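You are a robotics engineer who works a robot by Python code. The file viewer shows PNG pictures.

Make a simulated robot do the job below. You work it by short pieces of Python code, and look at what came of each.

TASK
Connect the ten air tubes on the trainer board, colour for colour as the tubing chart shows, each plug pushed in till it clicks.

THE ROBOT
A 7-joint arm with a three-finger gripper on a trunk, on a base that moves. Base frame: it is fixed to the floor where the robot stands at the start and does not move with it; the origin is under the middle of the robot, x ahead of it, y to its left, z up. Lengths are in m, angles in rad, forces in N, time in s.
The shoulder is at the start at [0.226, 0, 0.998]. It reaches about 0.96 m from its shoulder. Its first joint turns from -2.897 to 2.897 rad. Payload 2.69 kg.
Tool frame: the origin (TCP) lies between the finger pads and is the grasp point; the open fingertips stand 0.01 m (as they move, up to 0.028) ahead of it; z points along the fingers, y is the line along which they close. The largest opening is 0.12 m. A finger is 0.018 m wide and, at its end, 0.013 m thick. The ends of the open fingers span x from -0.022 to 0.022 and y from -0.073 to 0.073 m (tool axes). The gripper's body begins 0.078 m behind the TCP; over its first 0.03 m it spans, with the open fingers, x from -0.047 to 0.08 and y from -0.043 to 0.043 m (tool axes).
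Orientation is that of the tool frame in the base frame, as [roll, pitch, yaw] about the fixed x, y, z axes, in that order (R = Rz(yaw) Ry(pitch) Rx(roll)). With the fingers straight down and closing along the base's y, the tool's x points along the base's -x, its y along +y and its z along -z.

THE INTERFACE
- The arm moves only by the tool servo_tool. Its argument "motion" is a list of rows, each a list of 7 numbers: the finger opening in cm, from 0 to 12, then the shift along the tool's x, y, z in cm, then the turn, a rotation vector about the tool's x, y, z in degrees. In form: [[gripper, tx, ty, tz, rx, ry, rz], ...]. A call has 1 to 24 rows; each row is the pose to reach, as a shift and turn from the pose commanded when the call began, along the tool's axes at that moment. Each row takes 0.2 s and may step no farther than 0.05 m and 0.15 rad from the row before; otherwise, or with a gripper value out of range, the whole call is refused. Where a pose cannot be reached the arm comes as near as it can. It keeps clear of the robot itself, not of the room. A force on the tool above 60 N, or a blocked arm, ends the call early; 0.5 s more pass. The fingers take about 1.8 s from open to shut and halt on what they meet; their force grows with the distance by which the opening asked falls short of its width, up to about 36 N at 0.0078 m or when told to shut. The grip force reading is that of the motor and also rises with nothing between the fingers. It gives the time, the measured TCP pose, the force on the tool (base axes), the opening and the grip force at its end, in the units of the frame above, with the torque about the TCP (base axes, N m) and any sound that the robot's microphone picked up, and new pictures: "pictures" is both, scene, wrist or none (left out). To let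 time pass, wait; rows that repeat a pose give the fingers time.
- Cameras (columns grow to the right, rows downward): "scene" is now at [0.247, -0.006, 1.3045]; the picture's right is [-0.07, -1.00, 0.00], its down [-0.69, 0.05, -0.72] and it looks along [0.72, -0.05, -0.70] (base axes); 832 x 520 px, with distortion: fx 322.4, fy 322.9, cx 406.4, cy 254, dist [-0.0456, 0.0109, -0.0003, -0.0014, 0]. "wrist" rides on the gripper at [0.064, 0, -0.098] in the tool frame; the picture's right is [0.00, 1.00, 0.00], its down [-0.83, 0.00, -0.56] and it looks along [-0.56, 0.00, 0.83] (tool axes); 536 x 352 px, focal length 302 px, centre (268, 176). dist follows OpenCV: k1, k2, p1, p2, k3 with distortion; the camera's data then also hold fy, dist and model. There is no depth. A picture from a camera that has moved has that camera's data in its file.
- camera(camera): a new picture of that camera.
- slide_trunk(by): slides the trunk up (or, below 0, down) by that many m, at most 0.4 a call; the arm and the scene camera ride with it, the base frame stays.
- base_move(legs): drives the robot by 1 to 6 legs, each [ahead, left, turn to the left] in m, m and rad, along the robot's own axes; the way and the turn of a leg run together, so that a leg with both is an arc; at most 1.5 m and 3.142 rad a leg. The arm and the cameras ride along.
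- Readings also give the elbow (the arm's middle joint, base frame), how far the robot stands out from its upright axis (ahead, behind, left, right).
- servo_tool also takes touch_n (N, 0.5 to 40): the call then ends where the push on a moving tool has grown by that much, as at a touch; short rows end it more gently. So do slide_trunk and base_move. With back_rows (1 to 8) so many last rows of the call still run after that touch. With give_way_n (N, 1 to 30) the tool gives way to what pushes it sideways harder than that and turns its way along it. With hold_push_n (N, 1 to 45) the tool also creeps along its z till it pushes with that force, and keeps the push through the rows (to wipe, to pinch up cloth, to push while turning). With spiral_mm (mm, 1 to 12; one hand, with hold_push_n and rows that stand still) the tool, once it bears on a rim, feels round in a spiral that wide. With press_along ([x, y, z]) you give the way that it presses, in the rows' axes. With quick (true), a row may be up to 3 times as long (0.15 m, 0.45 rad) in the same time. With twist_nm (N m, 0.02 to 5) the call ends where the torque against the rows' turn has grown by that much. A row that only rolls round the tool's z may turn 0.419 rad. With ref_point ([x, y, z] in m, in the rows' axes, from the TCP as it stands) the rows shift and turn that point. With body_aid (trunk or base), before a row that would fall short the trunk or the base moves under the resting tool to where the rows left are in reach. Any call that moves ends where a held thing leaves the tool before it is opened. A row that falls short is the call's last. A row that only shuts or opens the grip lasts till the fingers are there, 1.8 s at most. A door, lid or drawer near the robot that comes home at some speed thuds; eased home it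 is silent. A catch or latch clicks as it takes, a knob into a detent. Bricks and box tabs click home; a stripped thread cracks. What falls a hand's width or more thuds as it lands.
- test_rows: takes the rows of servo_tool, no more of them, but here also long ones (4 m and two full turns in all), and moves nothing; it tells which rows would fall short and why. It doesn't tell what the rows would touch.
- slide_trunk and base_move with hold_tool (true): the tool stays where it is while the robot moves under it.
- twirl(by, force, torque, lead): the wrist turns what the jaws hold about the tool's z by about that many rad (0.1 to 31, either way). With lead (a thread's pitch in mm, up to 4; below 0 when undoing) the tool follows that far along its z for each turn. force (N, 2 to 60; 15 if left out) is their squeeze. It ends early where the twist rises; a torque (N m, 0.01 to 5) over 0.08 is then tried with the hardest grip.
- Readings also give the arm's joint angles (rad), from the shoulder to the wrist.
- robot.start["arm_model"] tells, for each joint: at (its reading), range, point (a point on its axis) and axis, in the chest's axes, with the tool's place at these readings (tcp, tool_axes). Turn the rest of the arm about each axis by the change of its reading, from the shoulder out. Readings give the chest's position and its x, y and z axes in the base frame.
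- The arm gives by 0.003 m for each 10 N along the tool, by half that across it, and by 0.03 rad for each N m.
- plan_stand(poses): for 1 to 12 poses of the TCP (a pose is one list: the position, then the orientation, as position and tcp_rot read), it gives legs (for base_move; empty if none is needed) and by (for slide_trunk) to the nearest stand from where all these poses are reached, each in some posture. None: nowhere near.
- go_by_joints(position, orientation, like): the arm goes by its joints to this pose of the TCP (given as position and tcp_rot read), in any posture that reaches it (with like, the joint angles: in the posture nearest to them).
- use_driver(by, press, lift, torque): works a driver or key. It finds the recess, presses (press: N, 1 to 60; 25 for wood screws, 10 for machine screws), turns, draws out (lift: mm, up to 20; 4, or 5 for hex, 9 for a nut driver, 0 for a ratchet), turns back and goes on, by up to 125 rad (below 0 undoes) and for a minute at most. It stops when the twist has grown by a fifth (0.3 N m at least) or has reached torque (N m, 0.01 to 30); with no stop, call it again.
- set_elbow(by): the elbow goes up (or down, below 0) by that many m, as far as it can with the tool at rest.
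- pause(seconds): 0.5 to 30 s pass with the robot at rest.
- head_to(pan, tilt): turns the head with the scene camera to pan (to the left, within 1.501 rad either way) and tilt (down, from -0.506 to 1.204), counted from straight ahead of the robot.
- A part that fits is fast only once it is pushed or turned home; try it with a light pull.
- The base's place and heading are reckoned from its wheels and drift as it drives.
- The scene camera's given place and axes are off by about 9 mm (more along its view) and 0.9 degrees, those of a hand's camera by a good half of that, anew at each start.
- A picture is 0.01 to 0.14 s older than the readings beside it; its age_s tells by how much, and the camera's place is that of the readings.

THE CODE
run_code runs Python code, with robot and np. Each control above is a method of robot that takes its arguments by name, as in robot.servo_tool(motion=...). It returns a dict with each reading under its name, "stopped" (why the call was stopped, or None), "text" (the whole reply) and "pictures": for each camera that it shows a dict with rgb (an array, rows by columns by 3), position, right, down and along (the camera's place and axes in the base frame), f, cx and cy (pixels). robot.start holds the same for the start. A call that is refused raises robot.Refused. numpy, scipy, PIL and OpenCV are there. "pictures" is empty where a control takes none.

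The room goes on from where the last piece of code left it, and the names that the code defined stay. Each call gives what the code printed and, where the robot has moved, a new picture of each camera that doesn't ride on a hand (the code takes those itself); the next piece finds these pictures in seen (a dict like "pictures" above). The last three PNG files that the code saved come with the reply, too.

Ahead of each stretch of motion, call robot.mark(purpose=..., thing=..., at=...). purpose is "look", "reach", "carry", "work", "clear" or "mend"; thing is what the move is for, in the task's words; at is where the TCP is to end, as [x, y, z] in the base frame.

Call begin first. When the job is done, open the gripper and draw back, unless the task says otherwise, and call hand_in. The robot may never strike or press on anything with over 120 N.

Request:
begin()

```text
The code runs in /workdir/runs/start0.
clock: 0.0
position: [0.4227, 0.2382, 1.0594]
tcp_rot: [3.14, 0.001, -3.141]
ft_force: [-0.3, -0.6, -0.3]
wrist_torque: [0.02, 0.02, 0.01]
opening: 0.12
finger_force: 0.1
joint angles: [0.25, 1.888, -0.86, 2.07, -0.901, 1.977, -1.059]
elbow: [0.5578, -0.0569, 1.1362]
trunk travel left (down, up): [-0.575, 0.038]
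robot x, y, heading: [-0.0006, -0.0023, -0.002]
stands out: [0.633, 0.306, 0.32, 0.306]
chest position: [0.1259, -0.0005, 0.9986]
chest axes: [[1.0, 0.0, 0.0], [0.0, 1.0, 0.0], [0.0, 0.0, 1.0]]
head pan, tilt: [-0.065, 0.768]
at 0 s; pictures: scene
```

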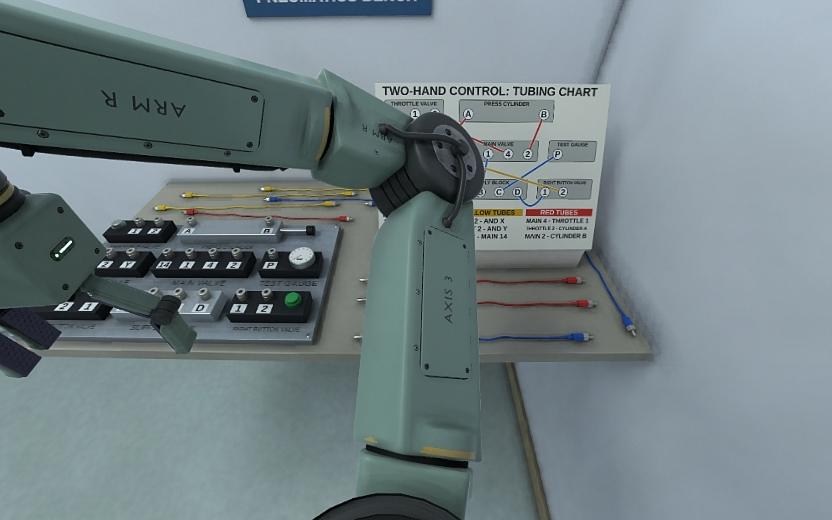

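```python
import json, cv2
from PIL import Image
s=robot.start
for k,v in s.items():
    if k!='pictures': print(k, v)
for k,v in s['pictures'].items(): print(k,{a:b for a,b in v.items() if a!='rgb'})
r=robot.camera(camera='wrist')
print(r['text'])
w=r['pictures']['wrist']
print({a:b for a,b in w.items() if a!='rgb'})
Image.fromarray(w['rgb']).resize((1072,704),Image.LANCZOS).save('w0.png')
sc=s['pictures']['scene']
Image.fromarray(sc['rgb']).resize((1664,1040),Image.LANCZOS).save('s0.png')
print([m for m in dir(robot) if not m.startswith('_')])
```

```text
stopped None
text clock: 0.0
position: [0.4227, 0.2382, 1.0594]
tcp_rot: [3.14, 0.001, -3.141]
ft_force: [-0.3, -0.6, -0.3]
wrist_torque: [0.02, 0.02, 0.01]
opening: 0.12
finger_force: 0.1
joint angles: [0.25, 1.888, -0.86, 2.07, -0.901, 1.977, -1.059]
elbow: [0.5578, -0.0569, 1.1362]
trunk travel left (down, up): [-0.575, 0.038]
robot x, y, heading: [-0.0006, -0.0023, -0.002]
stands out: [0.633, 0.306, 0.32, 0.306]
chest position: [0.1259, -0.0005, 0.9986]
chest axes: [[1.0, 0.0, 0.0], [0.0, 1.0, 0.0], [0.0, 0.0, 1.0]]
head pan, tilt: [-0.065, 0.768]
clock 0.0
position [0.4227, 0.2382, 1.0594]
tcp_rot [3.14, 0.001, -3.141]
ft_force [-0.3, -0.6, -0.3]
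wrist_torque [0.02, 0.02, 0.01]
opening 0.12
finger_force 0.1
joint angles [0.25, 1.888, -0.86, 2.07, -0.901, 1.977, -1.059]
elbow [0.5578, -0.0569, 1.1362]
trunk travel left (down, up) [-0.575, 0.038]
robot x, y, heading [-0.0006, -0.0023, -0.002]
stands out [0.633, 0.306, 0.32, 0.306]
chest position [0.1259, -0.0005, 0.9986]
chest axes [[1.0, 0.0, 0.0], [0.0, 1.0, 0.0], [0.0, 0.0, 1.0]]
head pan, tilt [-0.065, 0.768]
arm_model {'at': [0.24871, 1.8881, -0.8601, 2.06944, -0.90094, 1.97676, -1.05924], 'range': [[-2.86234, 2.86234], [-1.15192, 2.16421], [-2.56563, 2.56563], [0.03491, 2.56563], [-2.86234, 2.86234], [-2.00713, 2.00713], [-3.00197, 3.00197]], 'point': [[0.1, 0.0, 0.1], [0.1, 0.0, 0.0], [0.1995, -0.0253, 0.0337], [0.4311, -0.0565, 0.1342], [0.4077, 0.0418, 0.1998], [0.2975, 0.2378, 0.2965], [0.2975, 0.2379, 0.2265]], 'axis': [[0.0, 0.0, -1.0], [-0.2462, -0.9692, 0.0], [0.9208, -0.2339, 0.3121], [-0.3898, -0.574, 0.7201], [-0.4498, 0.801, 0.395], [-0.8719, -0.4896, 0.0], [0.0, 0.0001, -1.0]], 'slides': [False, False, False, False, False, False, False], 'tcp': [0.2975, 0.2379, 0.0611], 'tool_axes': [[-1.0, 0.0, 0.0], [0.0, 1.0, 0.0001], [0.0, 0.0001, -1.0]]}
scene {'position': array([ 0.247 , -0.006 ,  1.3045]), 'right': array([-0.0652, -0.9979,  0.    ]), 'down': array([-0.6937,  0.0453, -0.7189]), 'along': array([ 0.7173, -0.0469, -0.6952]), 'f': 322.4, 'cx': 406.4, 'cy': 254.0, 'fy': 322.9, 'dist': array([-0.0456,  0.0109, -0.0003, -0.0014,  0.    ]), 'model': 'radial', 'age_s': 0.045}
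wrist {'position': array([0.3586, 0.2383, 1.1581]), 'right': array([-0.0052,  1.    , -0.    ]), 'down': array([0.8313, 0.0044, 0.5557]), 'along': array([ 0.5557,  0.0029, -0.8314]), 'f': 302.3, 'cx': 268.0, 'cy': 176.0, 'age_s': 0.048}
taken
{'position': array([0.3586, 0.2383, 1.1581]), 'right': array([-0.0052,  1.    , -0.    ]), 'down': array([0.8313, 0.0044, 0.5557]), 'along': array([ 0.5557,  0.0029, -0.8314]), 'f': 302.3, 'cx': 268.0, 'cy': 176.0, 'age_s': 0.048}
['Refused', 'start']
at 0 s; pictures: w0.png, s0.png
```

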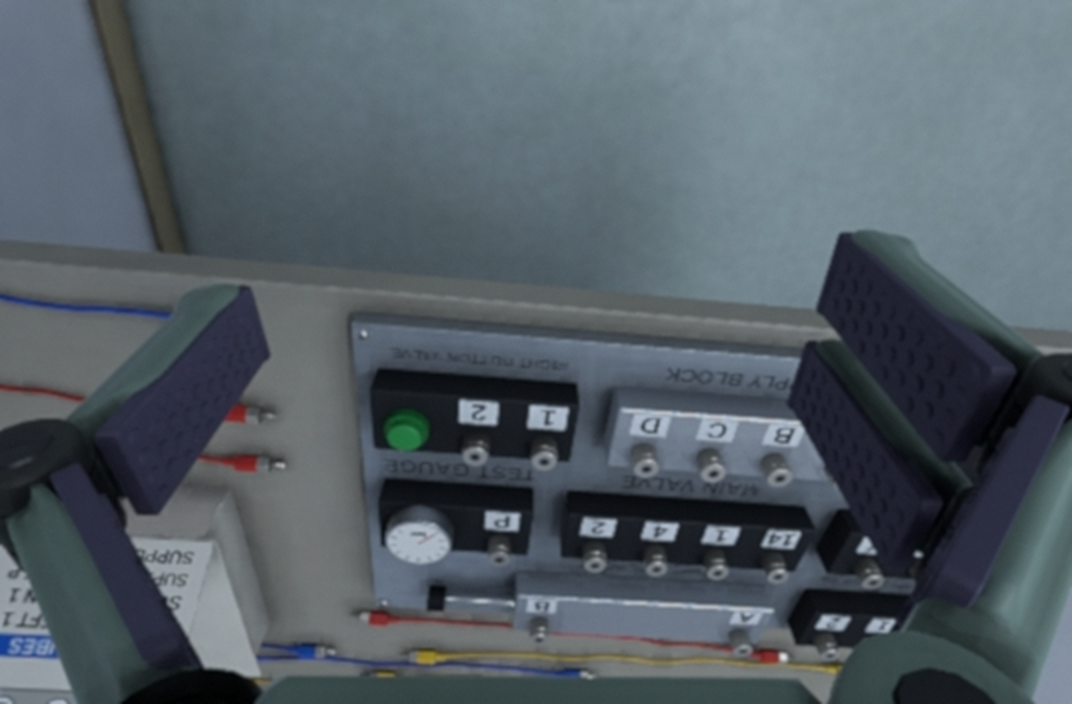

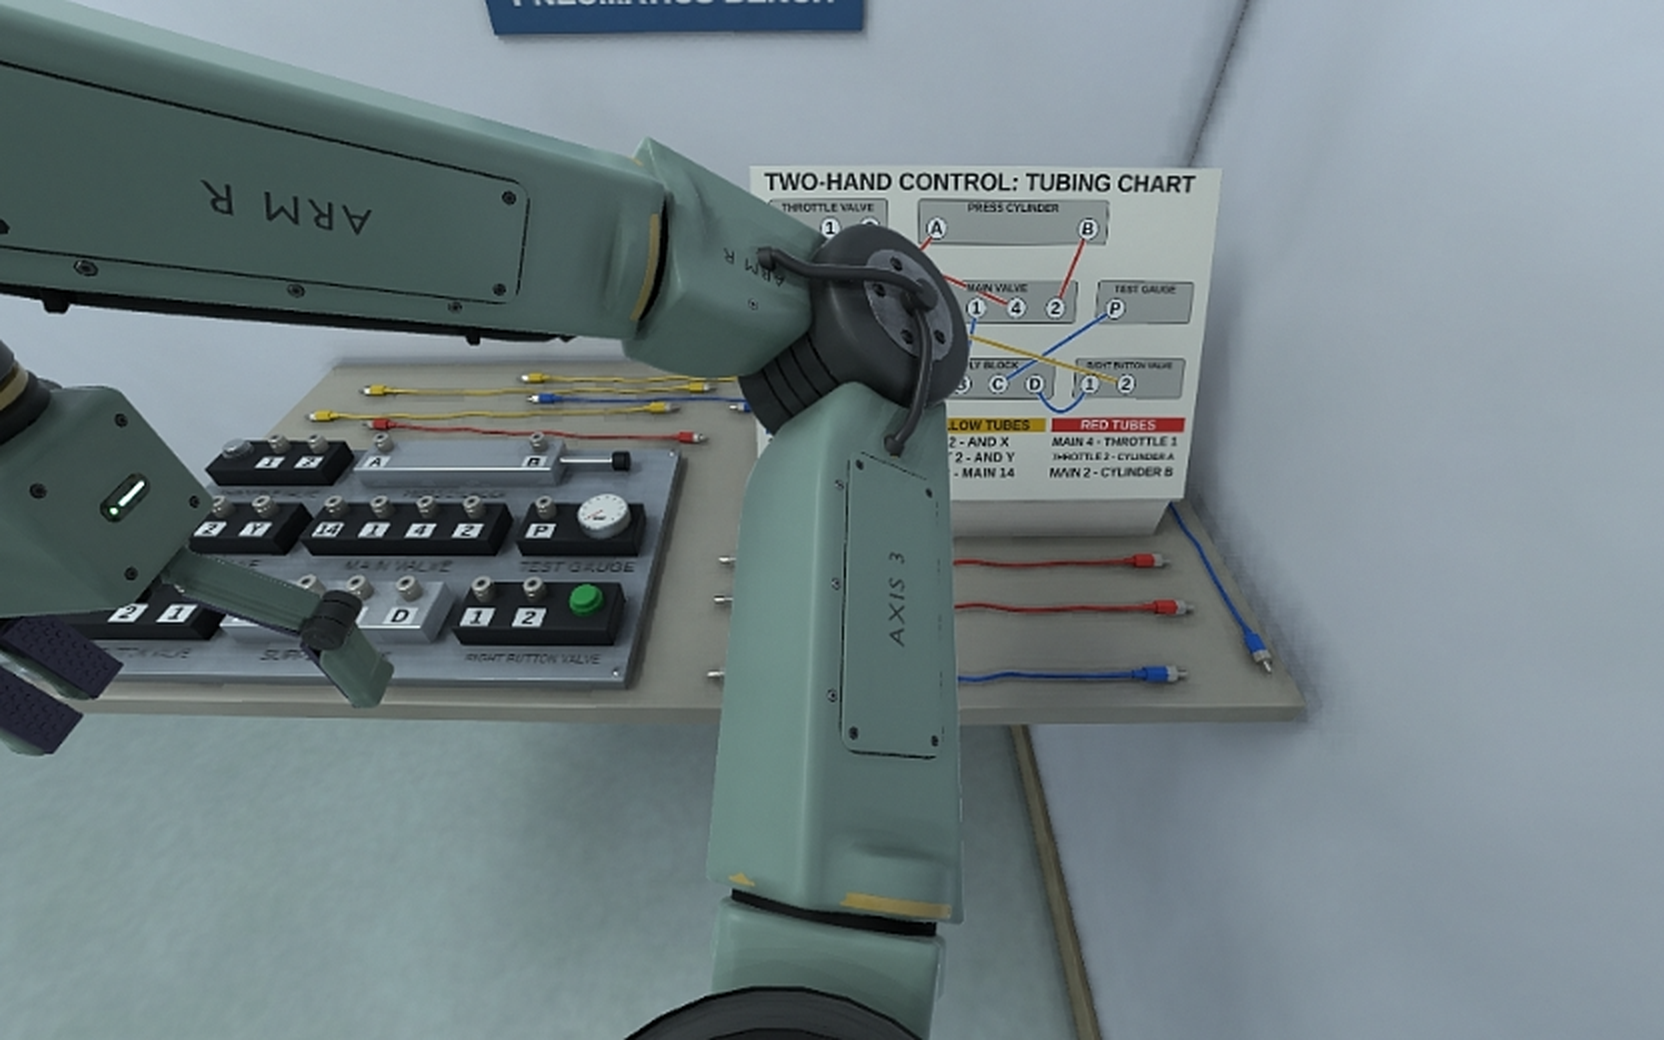

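```python
from scipy.spatial.transform import Rotation as Rot
np.set_printoptions(precision=4,suppress=True,linewidth=160)
def camR(c): return np.array([c['right'],c['down'],c['along']],float).T
def ray(c,u,v):
    fx=c['f']; fy=c.get('fy',fx)
    if 'dist' in c and c['dist'] is not None:
        K=np.array([[fx,0,c['cx']],[0,fy,c['cy']],[0,0,1.]])
        p=cv2.undistortPointsIter(np.array([[[u,v]]],float),K,np.array(c['dist'],float),None,None,(3,50,1e-9))[0,0]
    else: p=np.array([(u-c['cx'])/fx,(v-c['cy'])/fy])
    d=camR(c)@np.array([p[0],p[1],1.]); return np.array(c['position'],float),d/np.linalg.norm(d)
def proj(c,P):
    P=np.atleast_2d(np.array(P,float))
    q=(P-np.array(c['position']))@camR(c)
    x=q[:,0]/q[:,2]; y=q[:,1]/q[:,2]
    if 'dist' in c and c['dist'] is not None:
        k1,k2,p1,p2,k3=c['dist']; r2=x*x+y*y; f=1+k1*r2+k2*r2*r2+k3*r2**3
        x,y=x*f+2*p1*x*y+p2*(r2+2*x*x), y*f+p1*(r2+2*y*y)+2*p2*x*y
    return np.stack([c['f']*x+c['cx'],c.get('fy',c['f'])*y+c['cy']],1)
def onz(c,u,v,z):
    o,d=ray(c,u,v); return o+d*(z-o[2])/d[2]
def tri(obs):
    A=np.zeros((3,3));b=np.zeros(3);rs=[]
    for c,u,v in obs:
        o,d=ray(c,u,v);M=np.eye(3)-np.outer(d,d);A+=M;b+=M@o;rs.append((o,M))
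    P=np.linalg.solve(A,b)
    return P,[round(float(np.linalg.norm(M@(P-o))),4) for o,M in rs]
def crop(c,box,k,name,grid=0):
    from PIL import ImageDraw
    rgb=c['rgb'] if isinstance(c,dict) else c
    im=Image.fromarray(rgb).crop(box); im=im.resize((int(im.width*k),int(im.height*k)),Image.BICUBIC)
    if grid:
        d=ImageDraw.Draw(im)
        for x in range((box[0]//grid+1)*grid,box[2],grid):
            X=(x-box[0]+.5)*k; d.line([(X,0),(X,8)],fill=(255,255,0)); d.text((X+2,8),str(x),fill=(255,255,0))
        for y in range((box[1]//grid+1)*grid,box[3],grid):
            Y=(y-box[1]+.5)*k; d.line([(0,Y),(8,Y)],fill=(255,255,0)); d.text((10,Y-5),str(y),fill=(255,255,0))
    im.save(name); return im
S0=sc;W0=w
for n,a,b in [('green',(586,597),(406,430)),('screw',(617,672),(363,333)),('R1',(484,584),(544,456)),('R2',(535,584),(476,453)),('D',(405,583),(646,463)),('P',(543,502),(499,552)),('M2',(473,501),(595,562)),('M14',(333,501),(776,571)),('cylB',(538,438),(540,632)),('cylA',(379,438),(741,645)),('gauge',(602,513),(418,541)),('redtip',(721,560),(286,465)),('redtip2',(714,600),(277,415)),('red3',(690,437),(378,618))]:
    print(n,*tri([(S0,a[0]/2-.25,a[1]/2-.25),(W0,b[0]/2-.25,b[1]/2-.25)]))
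crop(S0,(0,170,420,370),4,'a.png',20)
crop(S0,(360,70,680,370),4,'b.png',20)
```

```text
green [0.5947 0.1616 0.882 ] [0.0037, 0.0037]
screw [0.5457 0.1355 0.8473] [0.0059, 0.0059]
R1 [0.6019 0.2435 0.8962] [0.0037, 0.0037]
R2 [0.6038 0.2034 0.8914] [0.004, 0.004]
D [0.5949 0.3003 0.9094] [0.0033, 0.0033]
P [0.6921 0.2151 0.8975] [0.0002, 0.0002]
M2 [0.6933 0.2783 0.9029] [0.0013, 0.0013]
M14 [0.6754 0.3869 0.9245] [0.0003, 0.0003]
cylB [0.7908 0.2435 0.8953] [0.0012, 0.0012]
cylA [0.767  0.3853 0.9204] [0.0023, 0.0023]
gauge [0.683  0.1611 0.8926] [0.003, 0.003]
redtip [0.6705 0.0568 0.8346] [0.0033, 0.0033]
redtip2 [0.6227 0.0614 0.8345] [0.0039, 0.0039]
red3 [0.8563 0.0992 0.8403] [0.0006, 0.0006]
at 0 s; pictures: a.png, b.png
```

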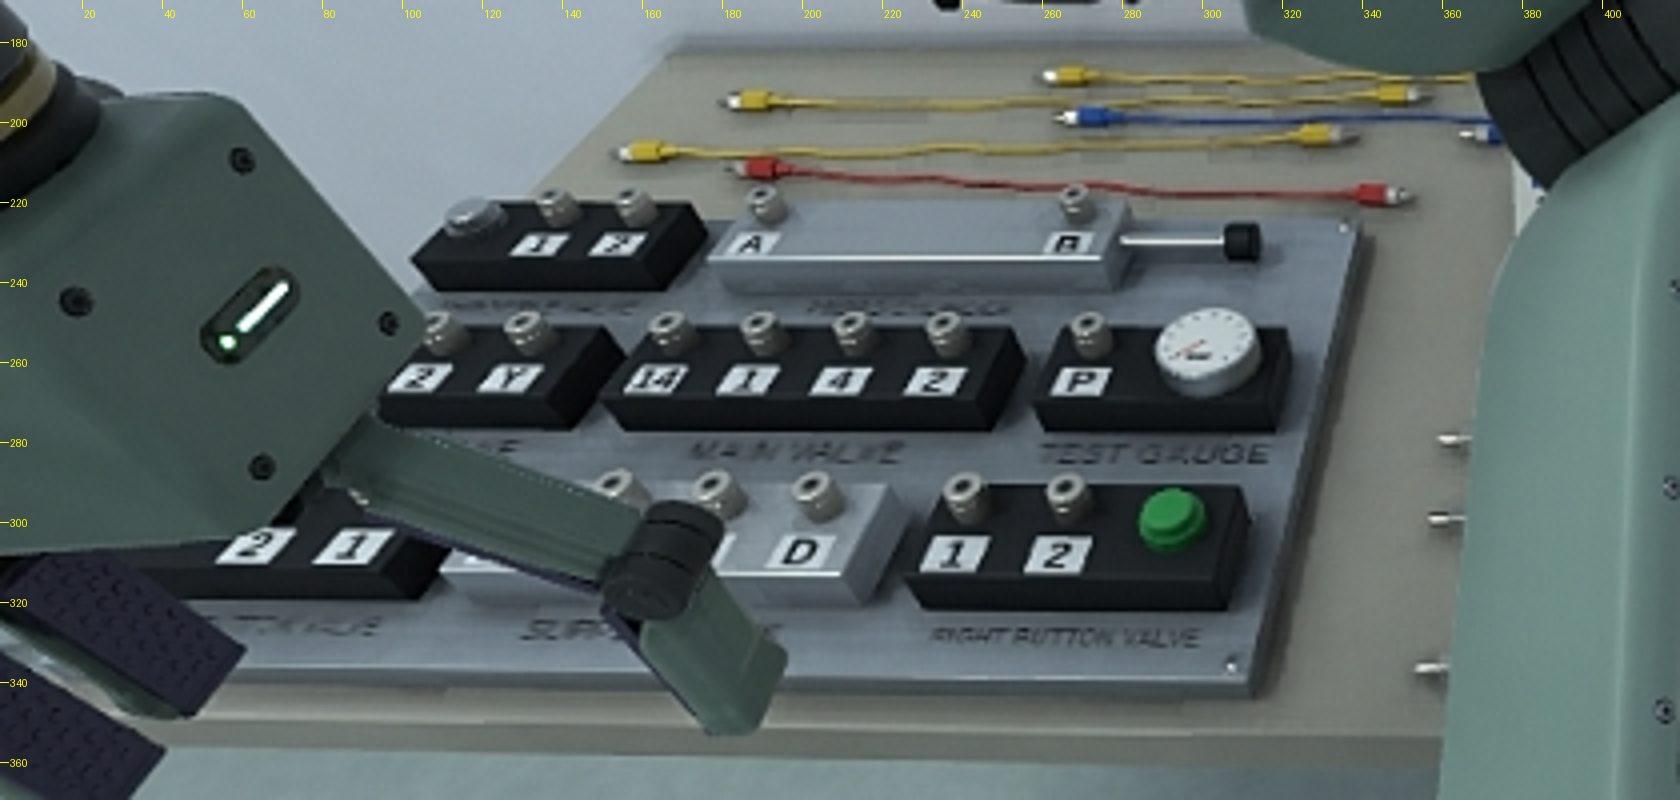

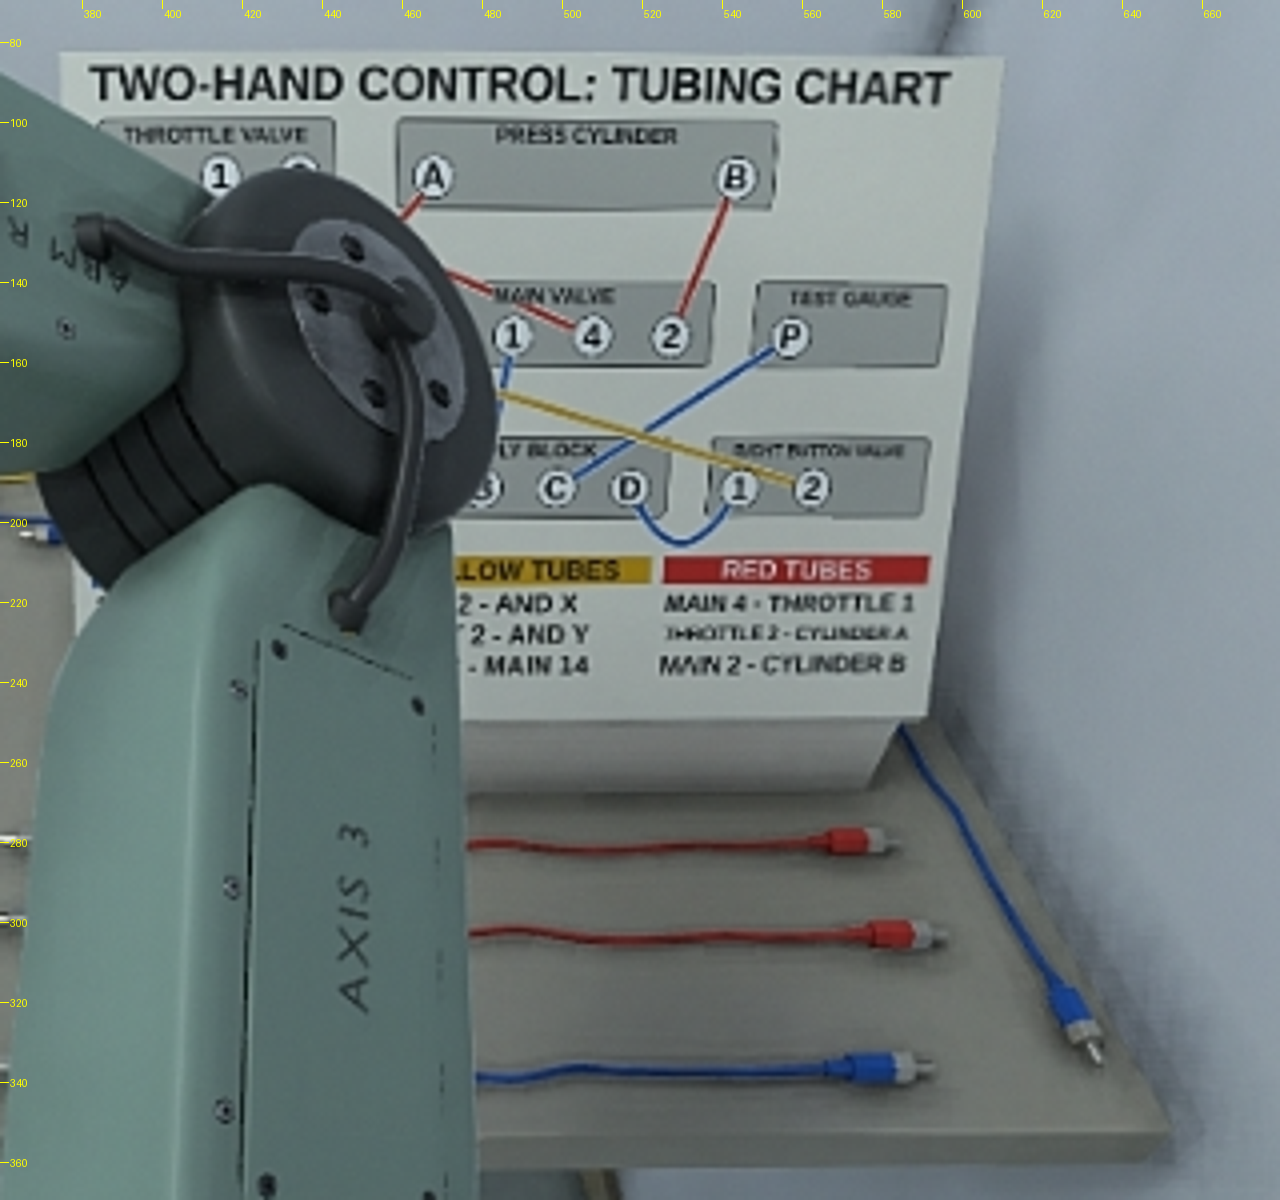

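```python
AM=robot.start['arm_model']
Q0=np.array(AM['at']);JP=np.array(AM['point']);JA=np.array(AM['axis']);JA/=np.linalg.norm(JA,axis=1)[:,None]
QR=np.array(AM['range']);T0=np.array(AM['tcp']);TA=np.array(AM['tool_axes']).T
def rodr(a,t):
    K=np.array([[0,-a[2],a[1]],[a[2],0,-a[0]],[-a[1],a[0],0]]);return np.eye(3)+np.sin(t)*K+(1-np.cos(t))*K@K
def fk(q):
    R=np.eye(3);t=np.zeros(3);pts=[];axs=[]
    for i in range(7):
        pts.append(R@JP[i]+t);axs.append(R@JA[i])
        Ri=rodr(JA[i],q[i]-Q0[i]);t=t+R@(JP[i]-Ri@JP[i]);R=R@Ri
    return R@T0+t,R@TA,np.array(pts),np.array(axs)
p,R,pts,axs=fk(np.zeros(7));print(p,R,pts,axs,sep='\n')
for n,(u,v) in dict(fr=(651,352),fl=(0,349),bl=(167,183),bm=(300,181),r2=(600,250),chartfoot_r=(577,267),chartfoot_m=(478,267),blueR=(628,324),blueF=(578,336),redF=(583,303),redF2=(572,279),y1a=(187,194),y1b=(348,193),y2=(266,188),y3a=(160,207),y3b=(329,203),b1=(273,198),b2=(372,203),r1a=(190,211),r1b=(343,218)).items():
    print(n,onz(S0,u,v,0.83))
```

```text
[ 0.1     0.     -0.9553]
[[-1.      0.0002  0.0002]
 [ 0.0002  1.      0.0001]
 [-0.0002  0.0001 -1.    ]]
[[ 0.1     0.      0.1   ]
 [ 0.1     0.      0.    ]
 [ 0.1    -0.     -0.1081]
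 [ 0.1353 -0.     -0.36  ]
 [ 0.1     0.0001 -0.4752]
 [ 0.1    -0.     -0.7199]
 [ 0.1     0.     -0.7899]]
[[ 0.      0.     -1.    ]
 [-0.0001 -1.      0.    ]
 [ 0.0001  0.     -1.    ]
 [ 0.     -1.     -0.0001]
 [ 0.0001  0.0001 -1.    ]
 [-0.0001 -1.     -0.0001]
 [ 0.0002  0.0001 -1.    ]]
fr [ 0.4787 -0.4256  0.83  ]
fl [0.552  0.6562 0.83  ]
bl [1.0672 0.6161 0.83  ]
bm [1.0472 0.2384 0.83  ]
r2 [ 0.7214 -0.4608  0.83  ]
chartfoot_r [ 0.6752 -0.3864  0.83  ]
chartfoot_m [ 0.6891 -0.1812  0.83  ]
blueR [ 0.534  -0.4168  0.83  ]
blueF [ 0.5178 -0.3162  0.83  ]
redF [ 0.5849 -0.3567  0.83  ]
redF2 [ 0.644  -0.3615  0.83  ]
y1a [1.0053 0.5334 0.83  ]
y1b [0.9773 0.1006 0.83  ]
y2 [1.0181 0.3252 0.83  ]
y3a [0.9497 0.5791 0.83  ]
y3b [0.935  0.1459 0.83  ]
b1 [0.9681 0.2947 0.83  ]
b2 [0.9275 0.0368 0.83  ]
r1a [0.9262 0.4924 0.83  ]
r1b [0.8702 0.1055 0.83  ]
at 0 s; pictures: none, as the robot has not moved
```

```python
robot.mark(purpose='look',thing='trainer board and floor at its left',at=[0.4227,0.2382,1.0594])
r=robot.head_to(pan=0.9,tilt=0.95)
print(r['text'])
S1=r['pictures']['scene']
```

```text
clock: 1.6
position: [0.4227, 0.2382, 1.0594]
tcp_rot: [3.14, 0.001, -3.141]
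ft_force: [0.1, -0.6, 0.2]
wrist_torque: [0.02, 0.03, 0.0]
opening: 0.12
finger_force: 0.1
joint angles: [0.25, 1.888, -0.86, 2.07, -0.901, 1.977, -1.059]
elbow: [0.5578, -0.0569, 1.1362]
trunk travel left (down, up): [-0.575, 0.038]
robot x, y, heading: [-0.0006, -0.0023, -0.002]
stands out: [0.633, 0.306, 0.32, 0.306]
chest position: [0.1259, -0.0005, 0.9986]
chest axes: [[1.0, 0.0, 0.0], [0.0, 1.0, 0.0], [0.0, 0.0, 1.0]]
head pan, tilt: [0.901, 0.949]
at 2 s; pictures: scene
```

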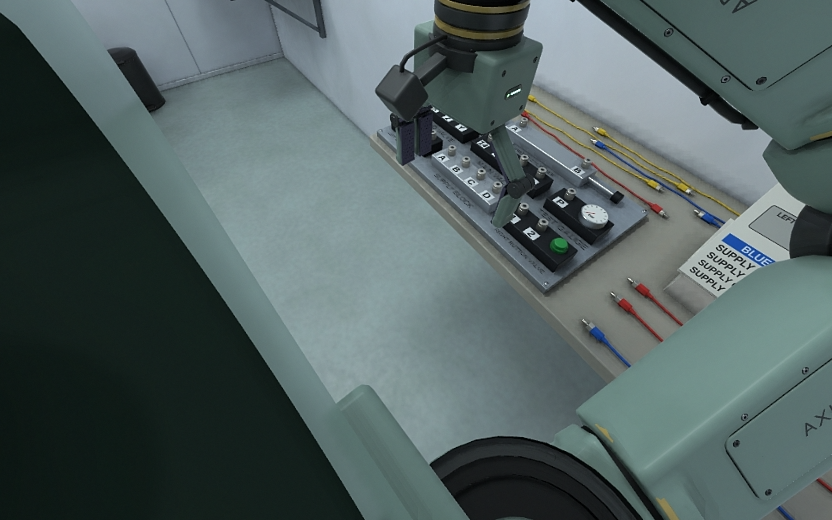

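```python
print({a:b for a,b in S1.items() if a!='rgb'})
crop(S1,(560,240,720,380),8,'a.png',20)
crop(S1,(350,0,680,300),4,'b.png',20)
crop(W0,(60,170,330,345),5,'c.png',20)
```

```text
{'position': array([0.2058, 0.0628, 1.289 ]), 'right': array([ 0.7837, -0.6211,  0.    ]), 'down': array([-0.5049, -0.6371, -0.5824]), 'along': array([ 0.3617,  0.4565, -0.8129]), 'f': 322.4, 'cx': 406.4, 'cy': 254.0, 'fy': 322.9, 'dist': array([-0.0456,  0.0109, -0.0003, -0.0014,  0.    ]), 'model': 'radial', 'age_s': 0.055}
at 2 s; pictures: a.png, b.png, c.png
```

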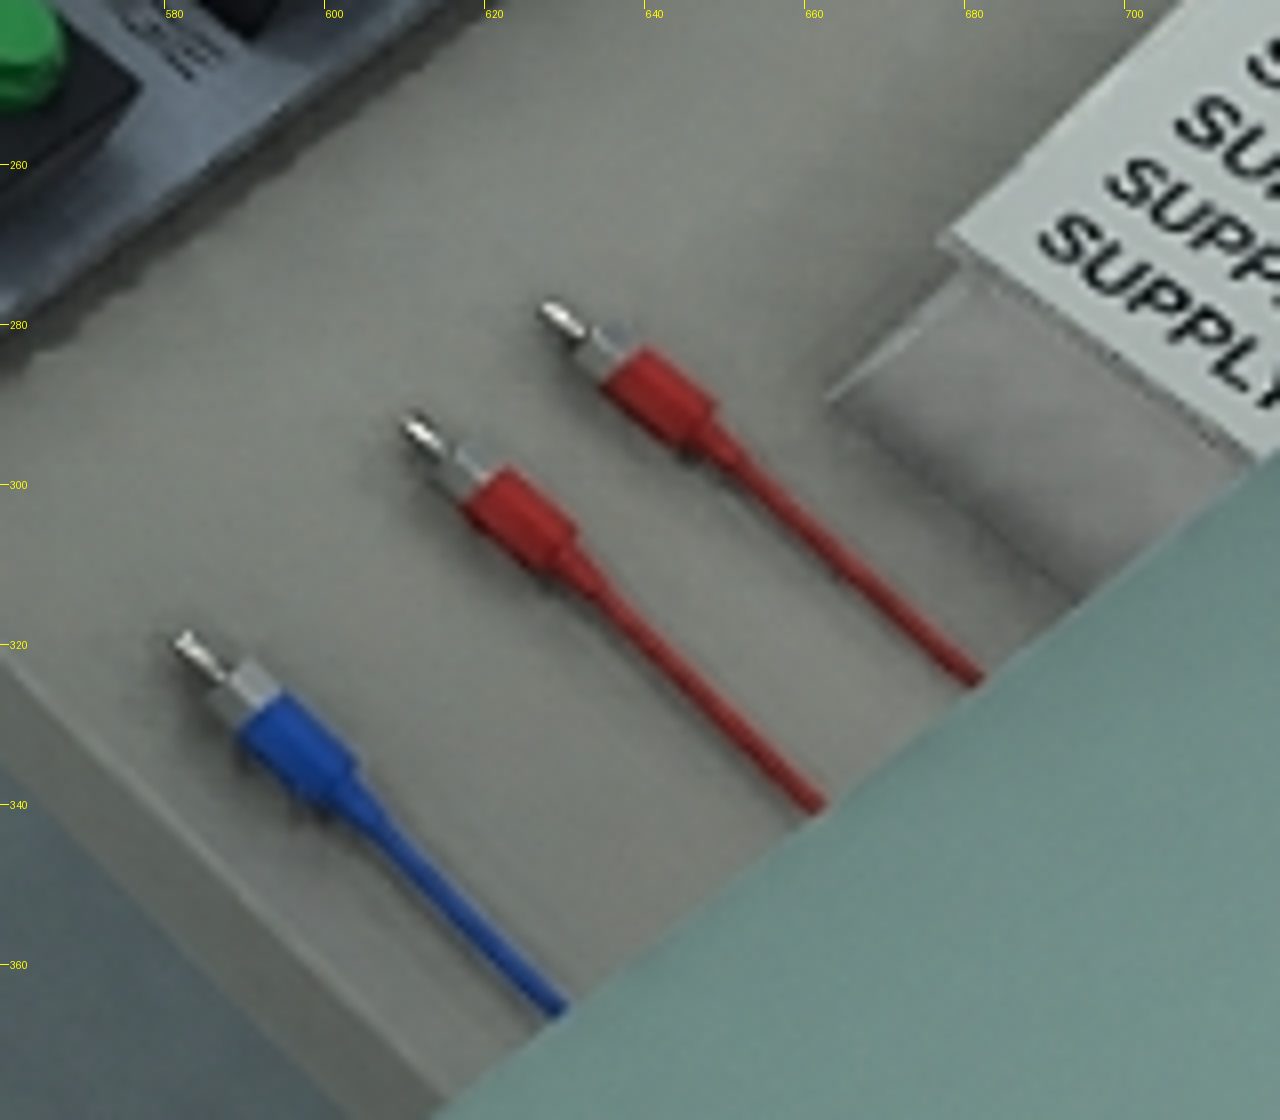

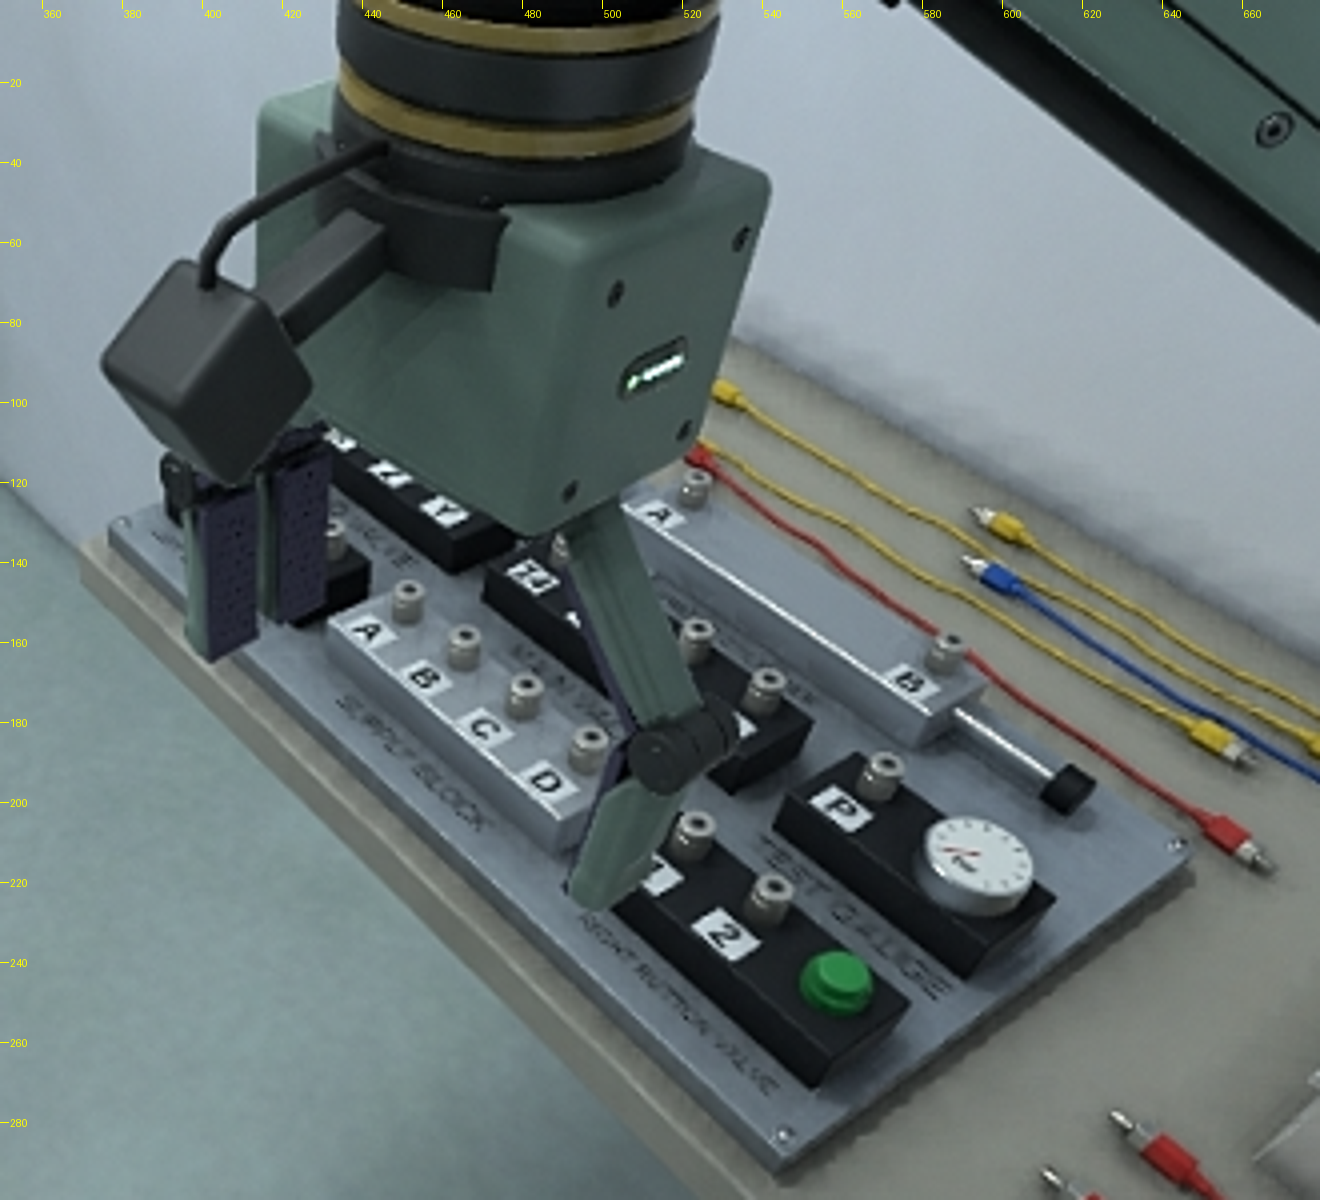

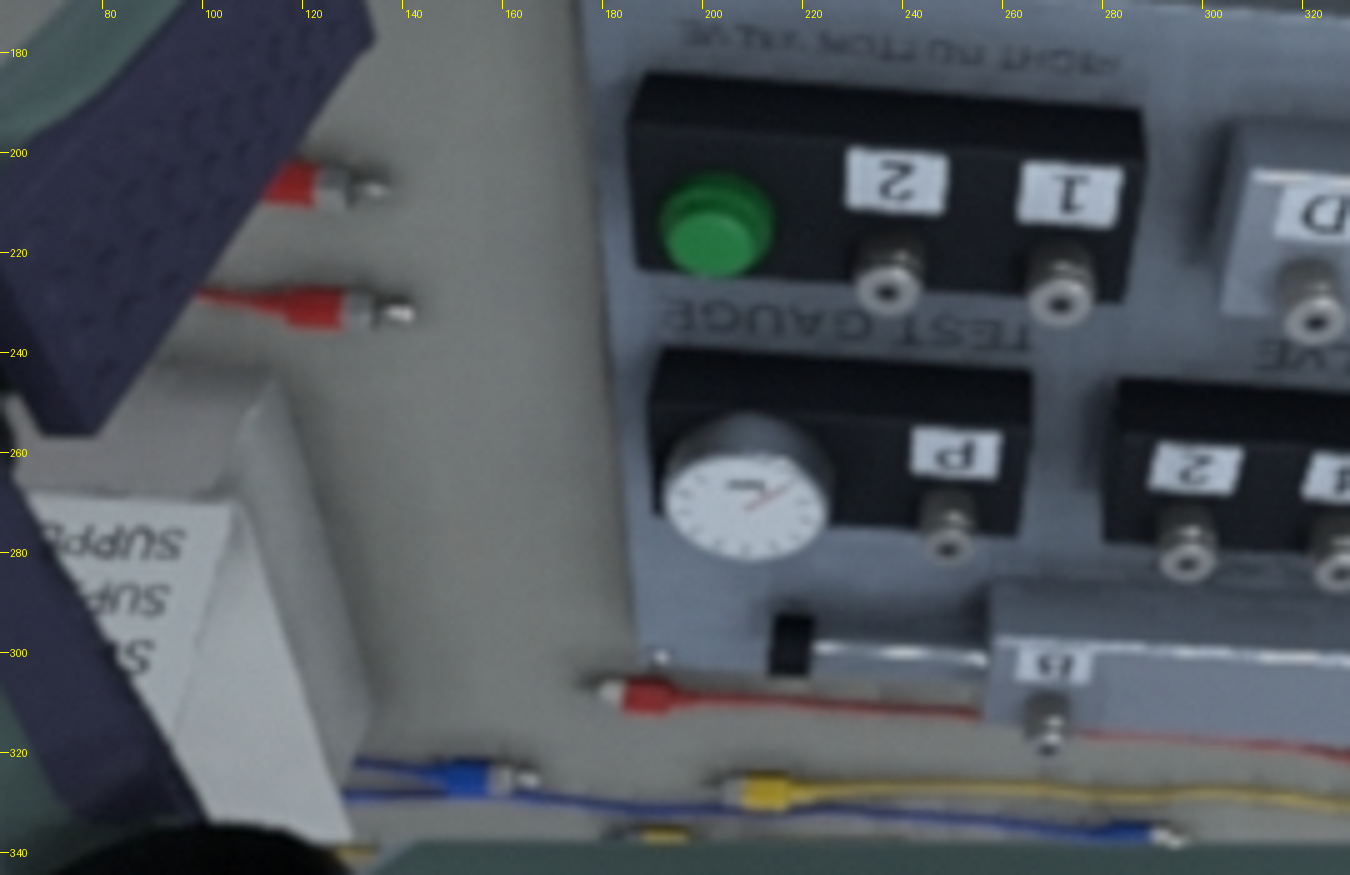

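```python
def onplane(c,u,v,p0,n):
    o,d=ray(c,u,v);n=np.array(n,float);return o+d*((np.array(p0)-o)@n)/(d@n)
def Rr(r): return Rot.from_euler('xyz',r['tcp_rot']).as_matrix()
P0=np.array(s['position']);R0=Rr(s)
def tool(P,p=P0,R=R0): return (np.array(P)-p)@R
for n,(u,v) in dict(bl=(482,134),br=(524,108),tr=(542,43),tl=(494,59)).items():
    print(n,tool(onplane(S1,u,v,P0+R0@[0,-.043,0],R0[:,1])))
for n,(u,v) in dict(a=(402,164.5),b=(413.5,158.5),c=(419,155),d=(430,149),e=(401,126),f=(413,120)).items():
    print(n,tool(onplane(S1,u,v,P0+R0@[0,.06,0],R0[:,1])))
for n,(u,v) in dict(a=(133.5,177),b=(124,144),c=(78,256),d=(48,215)).items():
    print('w-',n,tool(onplane(W0,u,v,P0+R0@[0,-.06,0],R0[:,1])))
for n,(u,v) in dict(a=(408,154),b=(419,117),c=(393,201),d=(402,172),e=(478,229),f=(507,185)).items():
    print('w+',n,tool(onplane(W0,u,v,P0+R0@[0,.06,0],R0[:,1])))
zt=0.83
for n,(u,v) in dict(tip=(581.5,318.5),col=(587,324.5),b0=(592,329),b1=(601,339),sr=(606,343)).items():
    print(n,onz(S1,u,v,zt+.008))
print('chart',tri([(S1,676.5,269),(W0,106,270)]),tri([(S1,662.5,289),(W0,114,244)]))
print('tips',tri([(S1,627,277),(W0,142,232),(S0,359,279)]),tri([(S1,609.5,291.5),(W0,137,207),(S0,356,299)]))
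```

```text
bl [ 0.0392 -0.043  -0.0863]
br [-0.0087 -0.043  -0.0905]
tr [-0.0066 -0.043  -0.1388]
tl [ 0.0428 -0.043  -0.1409]
a [0.0367 0.06   0.0091]
b [0.0198 0.06   0.0089]
c [0.0115 0.06   0.0079]
d [-0.0054  0.06    0.0073]
e [ 0.0373  0.06   -0.0401]
f [ 0.0215  0.06   -0.0408]
w- a [-0.0121 -0.06    0.014 ]
w- b [ 0.0045 -0.06    0.0141]
w- c [-0.0109 -0.06   -0.0329]
w- d [ 0.0087 -0.06   -0.0357]
w+ a [0.0007 0.06   0.0136]
w+ b [0.0174 0.06   0.0136]
w+ c [-0.0254  0.06    0.0144]
w+ d [-0.0088  0.06    0.0141]
w+ e [ 0.0042  0.06   -0.0357]
w+ f [ 0.0206  0.06   -0.0372]
tip [0.541 0.055 0.838]
col [0.5392 0.0439 0.838 ]
b0 [0.5389 0.0349 0.838 ]
b1 [0.5358 0.0173 0.838 ]
sr [0.5362 0.0091 0.838 ]
chart (array([0.7128, 0.0072, 0.8709]), [0.0013, 0.0013]) (array([ 0.7138, -0.0032,  0.8197]), [0.0013, 0.0013])
tips (array([0.67  , 0.0548, 0.8356]), [0.0053, 0.0031, 0.0044]) (array([0.6226, 0.0585, 0.8346]), [0.0053, 0.0039, 0.0047])
at 2 s; pictures: none, as the robot has not moved
```

```python
def rv(R): return Rot.from_matrix(R).as_rotvec()
def jac(q):
    p,R,pts,axs=fk(q)
    J=np.vstack([np.cross(axs,p-pts).T,axs.T]);return p,R,J,pts
def ik(q,p,R,n=60,null=0.0):
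    q=np.array(q,float)
    for i in range(n):
        pp,RR,J,pts=jac(q);e=np.r_[p-pp,0.3*rv(R@RR.T)];J=J*np.array([1,1,1,.3,.3,.3])[:,None]
        if np.linalg.norm(e)<2e-4 and not null: break
        Ji=J.T@np.linalg.inv(J@J.T+1e-4*np.eye(6));dq=Ji@e
        if null:
            x=(q-QR.mean(1))/(QR[:,1]-QR[:,0])*2
            dq+=(np.eye(7)-Ji@J)@(-null*x**5)
        m=np.abs(dq).max()
        if m>.3: dq*=.3/m
        q=np.clip(q+dq,QR[:,0],QR[:,1])
    pp,RR,J,pts=jac(q)
    return q,np.linalg.norm(np.r_[p-pp,0.3*rv(R@RR.T)])
def Rz(a): return rodr([0,0,1.],a)
Z=np.array([0,0,1.])
def R_pick(az,th=60,roll=0):
    d=np.array([np.cos(az),np.sin(az),0]);t=np.radians(th)
    z=d*np.cos(t)-Z*np.sin(t);x=-d*np.sin(t)-Z*np.cos(t)
    return rodr(d,np.radians(roll))@np.array([x,np.cross(z,x),z]).T
def R_ins(az,th=60):
    h=np.array([np.cos(az),np.sin(az),0]);t=np.radians(th)
    z=h*np.sin(t)-Z*np.cos(t);x=h*np.cos(t)+Z*np.sin(t)
    return np.array([x,np.cross(z,x),z]).T
rng=np.random.default_rng(0)
def sols(p,R,chest,N=40):
    out=[]
    for i in range(N):
        q,e=ik(rng.uniform(QR[:,0],QR[:,1])*.9,np.array(p)-chest,R,40,.15)
        q,e=ik(q,np.array(p)-chest,R,20)
        if e<1e-3 and not any(np.abs(q-o).max()<.5 for o in out): out.append(q)
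    return out
def marg(q): return np.minimum(q-QR[:,0],QR[:,1]-q).min()
import time;t=time.time()
ch=np.array([0.16,0.25,1.03])
for nm,p,R in [('pick back L',[.93,.49,.855],R_pick(1.5)),('pick back R',[.87,.105,.855],R_pick(-1.64)),('ins back',[.79,.41,.92],R_ins(-.065)),('ins mid',[.69,.41,.92],R_ins(-.065)),('ins front',[.59,.41,.92],R_ins(-.065))]:
    print(nm)
    for q in sorted(sols(p,R,ch,30),key=lambda q:-marg(q))[:7]: print('  ',q.round(2),round(marg(q),2),(fk(q)[2][3]+ch).round(2))
print(time.time()-t)
```

```text
pick back L
   [ 0.18  1.31 -0.9   0.94 -1.79  1.58  2.27] 0.43 [0.61 0.21 0.96]
   [ 0.27  1.74 -1.82  0.94 -0.85  1.15  2.16] 0.42 [0.61 0.19 1.08]
   [-0.64  1.72  1.77  0.94 -1.3  -1.61 -1.78] 0.4 [0.57 0.44 1.08]
   [-0.02  1.17 -0.37  0.94  0.87 -1.79 -0.97] 0.21 [0.6  0.27 0.92]
   [-0.62  1.43  1.19  0.94  2.45  1.85  1.52] 0.16 [0.57 0.43 0.99]
pick back R
   [-0.6   1.58  1.5   1.28  1.15  1.34 -2.15] 0.58 [0.58 0.42 1.04]
   [-0.56  1.41  1.26  1.28 -1.75 -1.51  0.94] 0.5 [0.58 0.41 0.98]
   [ 0.67  1.8  -1.81  1.28 -1.7   1.73 -0.94] 0.28 [0.56 0.06 1.1 ]
   [ 0.67  1.77 -1.77  1.28  1.41 -1.76  2.2 ] 0.25 [0.56 0.06 1.1 ]
ins back
   [ 0.64  1.74 -1.63  2.26 -2.51  1.59  1.75] 0.3 [0.57 0.07 1.09]
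   [-1.56  1.14  1.33  2.26 -0.85 -1.1   2.6 ] 0.3 [0.3  0.58 0.89]
   [ 0.64  1.62 -1.57  2.26  0.57 -1.65 -1.49] 0.3 [0.57 0.06 1.05]
   [-1.62  1.65  1.59  2.26  2.32  0.71 -0.98] 0.3 [0.28 0.61 1.06]
   [-1.56  1.15  1.33  2.26  2.29  1.1  -0.55] 0.3 [0.3  0.58 0.89]
   [-1.6   1.88  1.7   2.26 -0.69 -0.55  1.87] 0.28 [0.28 0.59 1.14]
   [-0.41  0.46 -0.08  2.26  2.68  1.74  0.25] 0.18 [0.43 0.33 0.72]
ins mid
   [ 0.6   1.88 -1.64  2.53 -2.4   1.74  2.02] 0.04 [0.56 0.08 1.14]
   [ 1.32 -0.96 -1.83  2.53 -0.93 -1.24  2.73] 0.04 [0.22 0.55 0.83]
   [-1.83  0.97  1.31  2.53 -0.93 -1.24  2.72] 0.04 [0.22 0.55 0.83]
   [ 0.61  1.83 -1.63  2.53  0.72 -1.77 -1.15] 0.04 [0.57 0.08 1.12]
   [-0.54  0.34 -0.12  2.53  2.52  1.9   0.22] 0.04 [0.39 0.33 0.7 ]
   [-1.91  1.81  1.62  2.53 -0.73 -0.57  2.  ] 0.04 [0.18 0.59 1.11]
   [ 1.35 -0.87 -1.88  2.53  2.23  1.32 -0.35] 0.04 [0.23 0.53 0.81]
ins front
6.500265836715698
at 2 s; pictures: none, as the robot has not moved
```

```python
robot.mark(purpose='reach',thing='red air tube behind the board',at=[0.93,0.49,0.86])
r=robot.base_move(legs=[[0.04,0.28,-0.063]])
print(r['text']);S2=r['pictures']['scene']
r=robot.head_to(pan=-0.15,tilt=0.70)
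S3=r['pictures']['scene'];last=r
W1=robot.camera(camera='wrist')['pictures']['wrist']
crop(S3,(440,40,832,340),4,'a.png',20)
crop(W1,(0,0,536,352),2.5,'b.png',20)
crop(S2,(300,0,832,420),3,'c.png',20)
```

```text
clock: 4.6
position: [0.4878, 0.4916, 1.0601]
tcp_rot: [-3.14, -0.001, 3.076]
ft_force: [0.3, 0.8, -0.5]
wrist_torque: [-0.01, 0.0, -0.02]
opening: 0.12
finger_force: 0.0
joint angles: [0.25, 1.888, -0.86, 2.07, -0.901, 1.977, -1.059]
elbow: [0.6008, 0.1868, 1.1321]
trunk travel left (down, up): [-0.575, 0.038]
robot x, y, heading: [0.0539, 0.2791, -0.068]
stands out: [0.633, 0.306, 0.32, 0.306]
chest position: [0.1748, 0.2741, 0.9989]
chest axes: [[0.9979, -0.0645, -0.0001], [0.0645, 0.9979, -0.0002], [0.0001, 0.0002, 1.0]]
head pan, tilt: [0.901, 0.949]
at 6 s; pictures: scene, a.png, b.png, c.png
```

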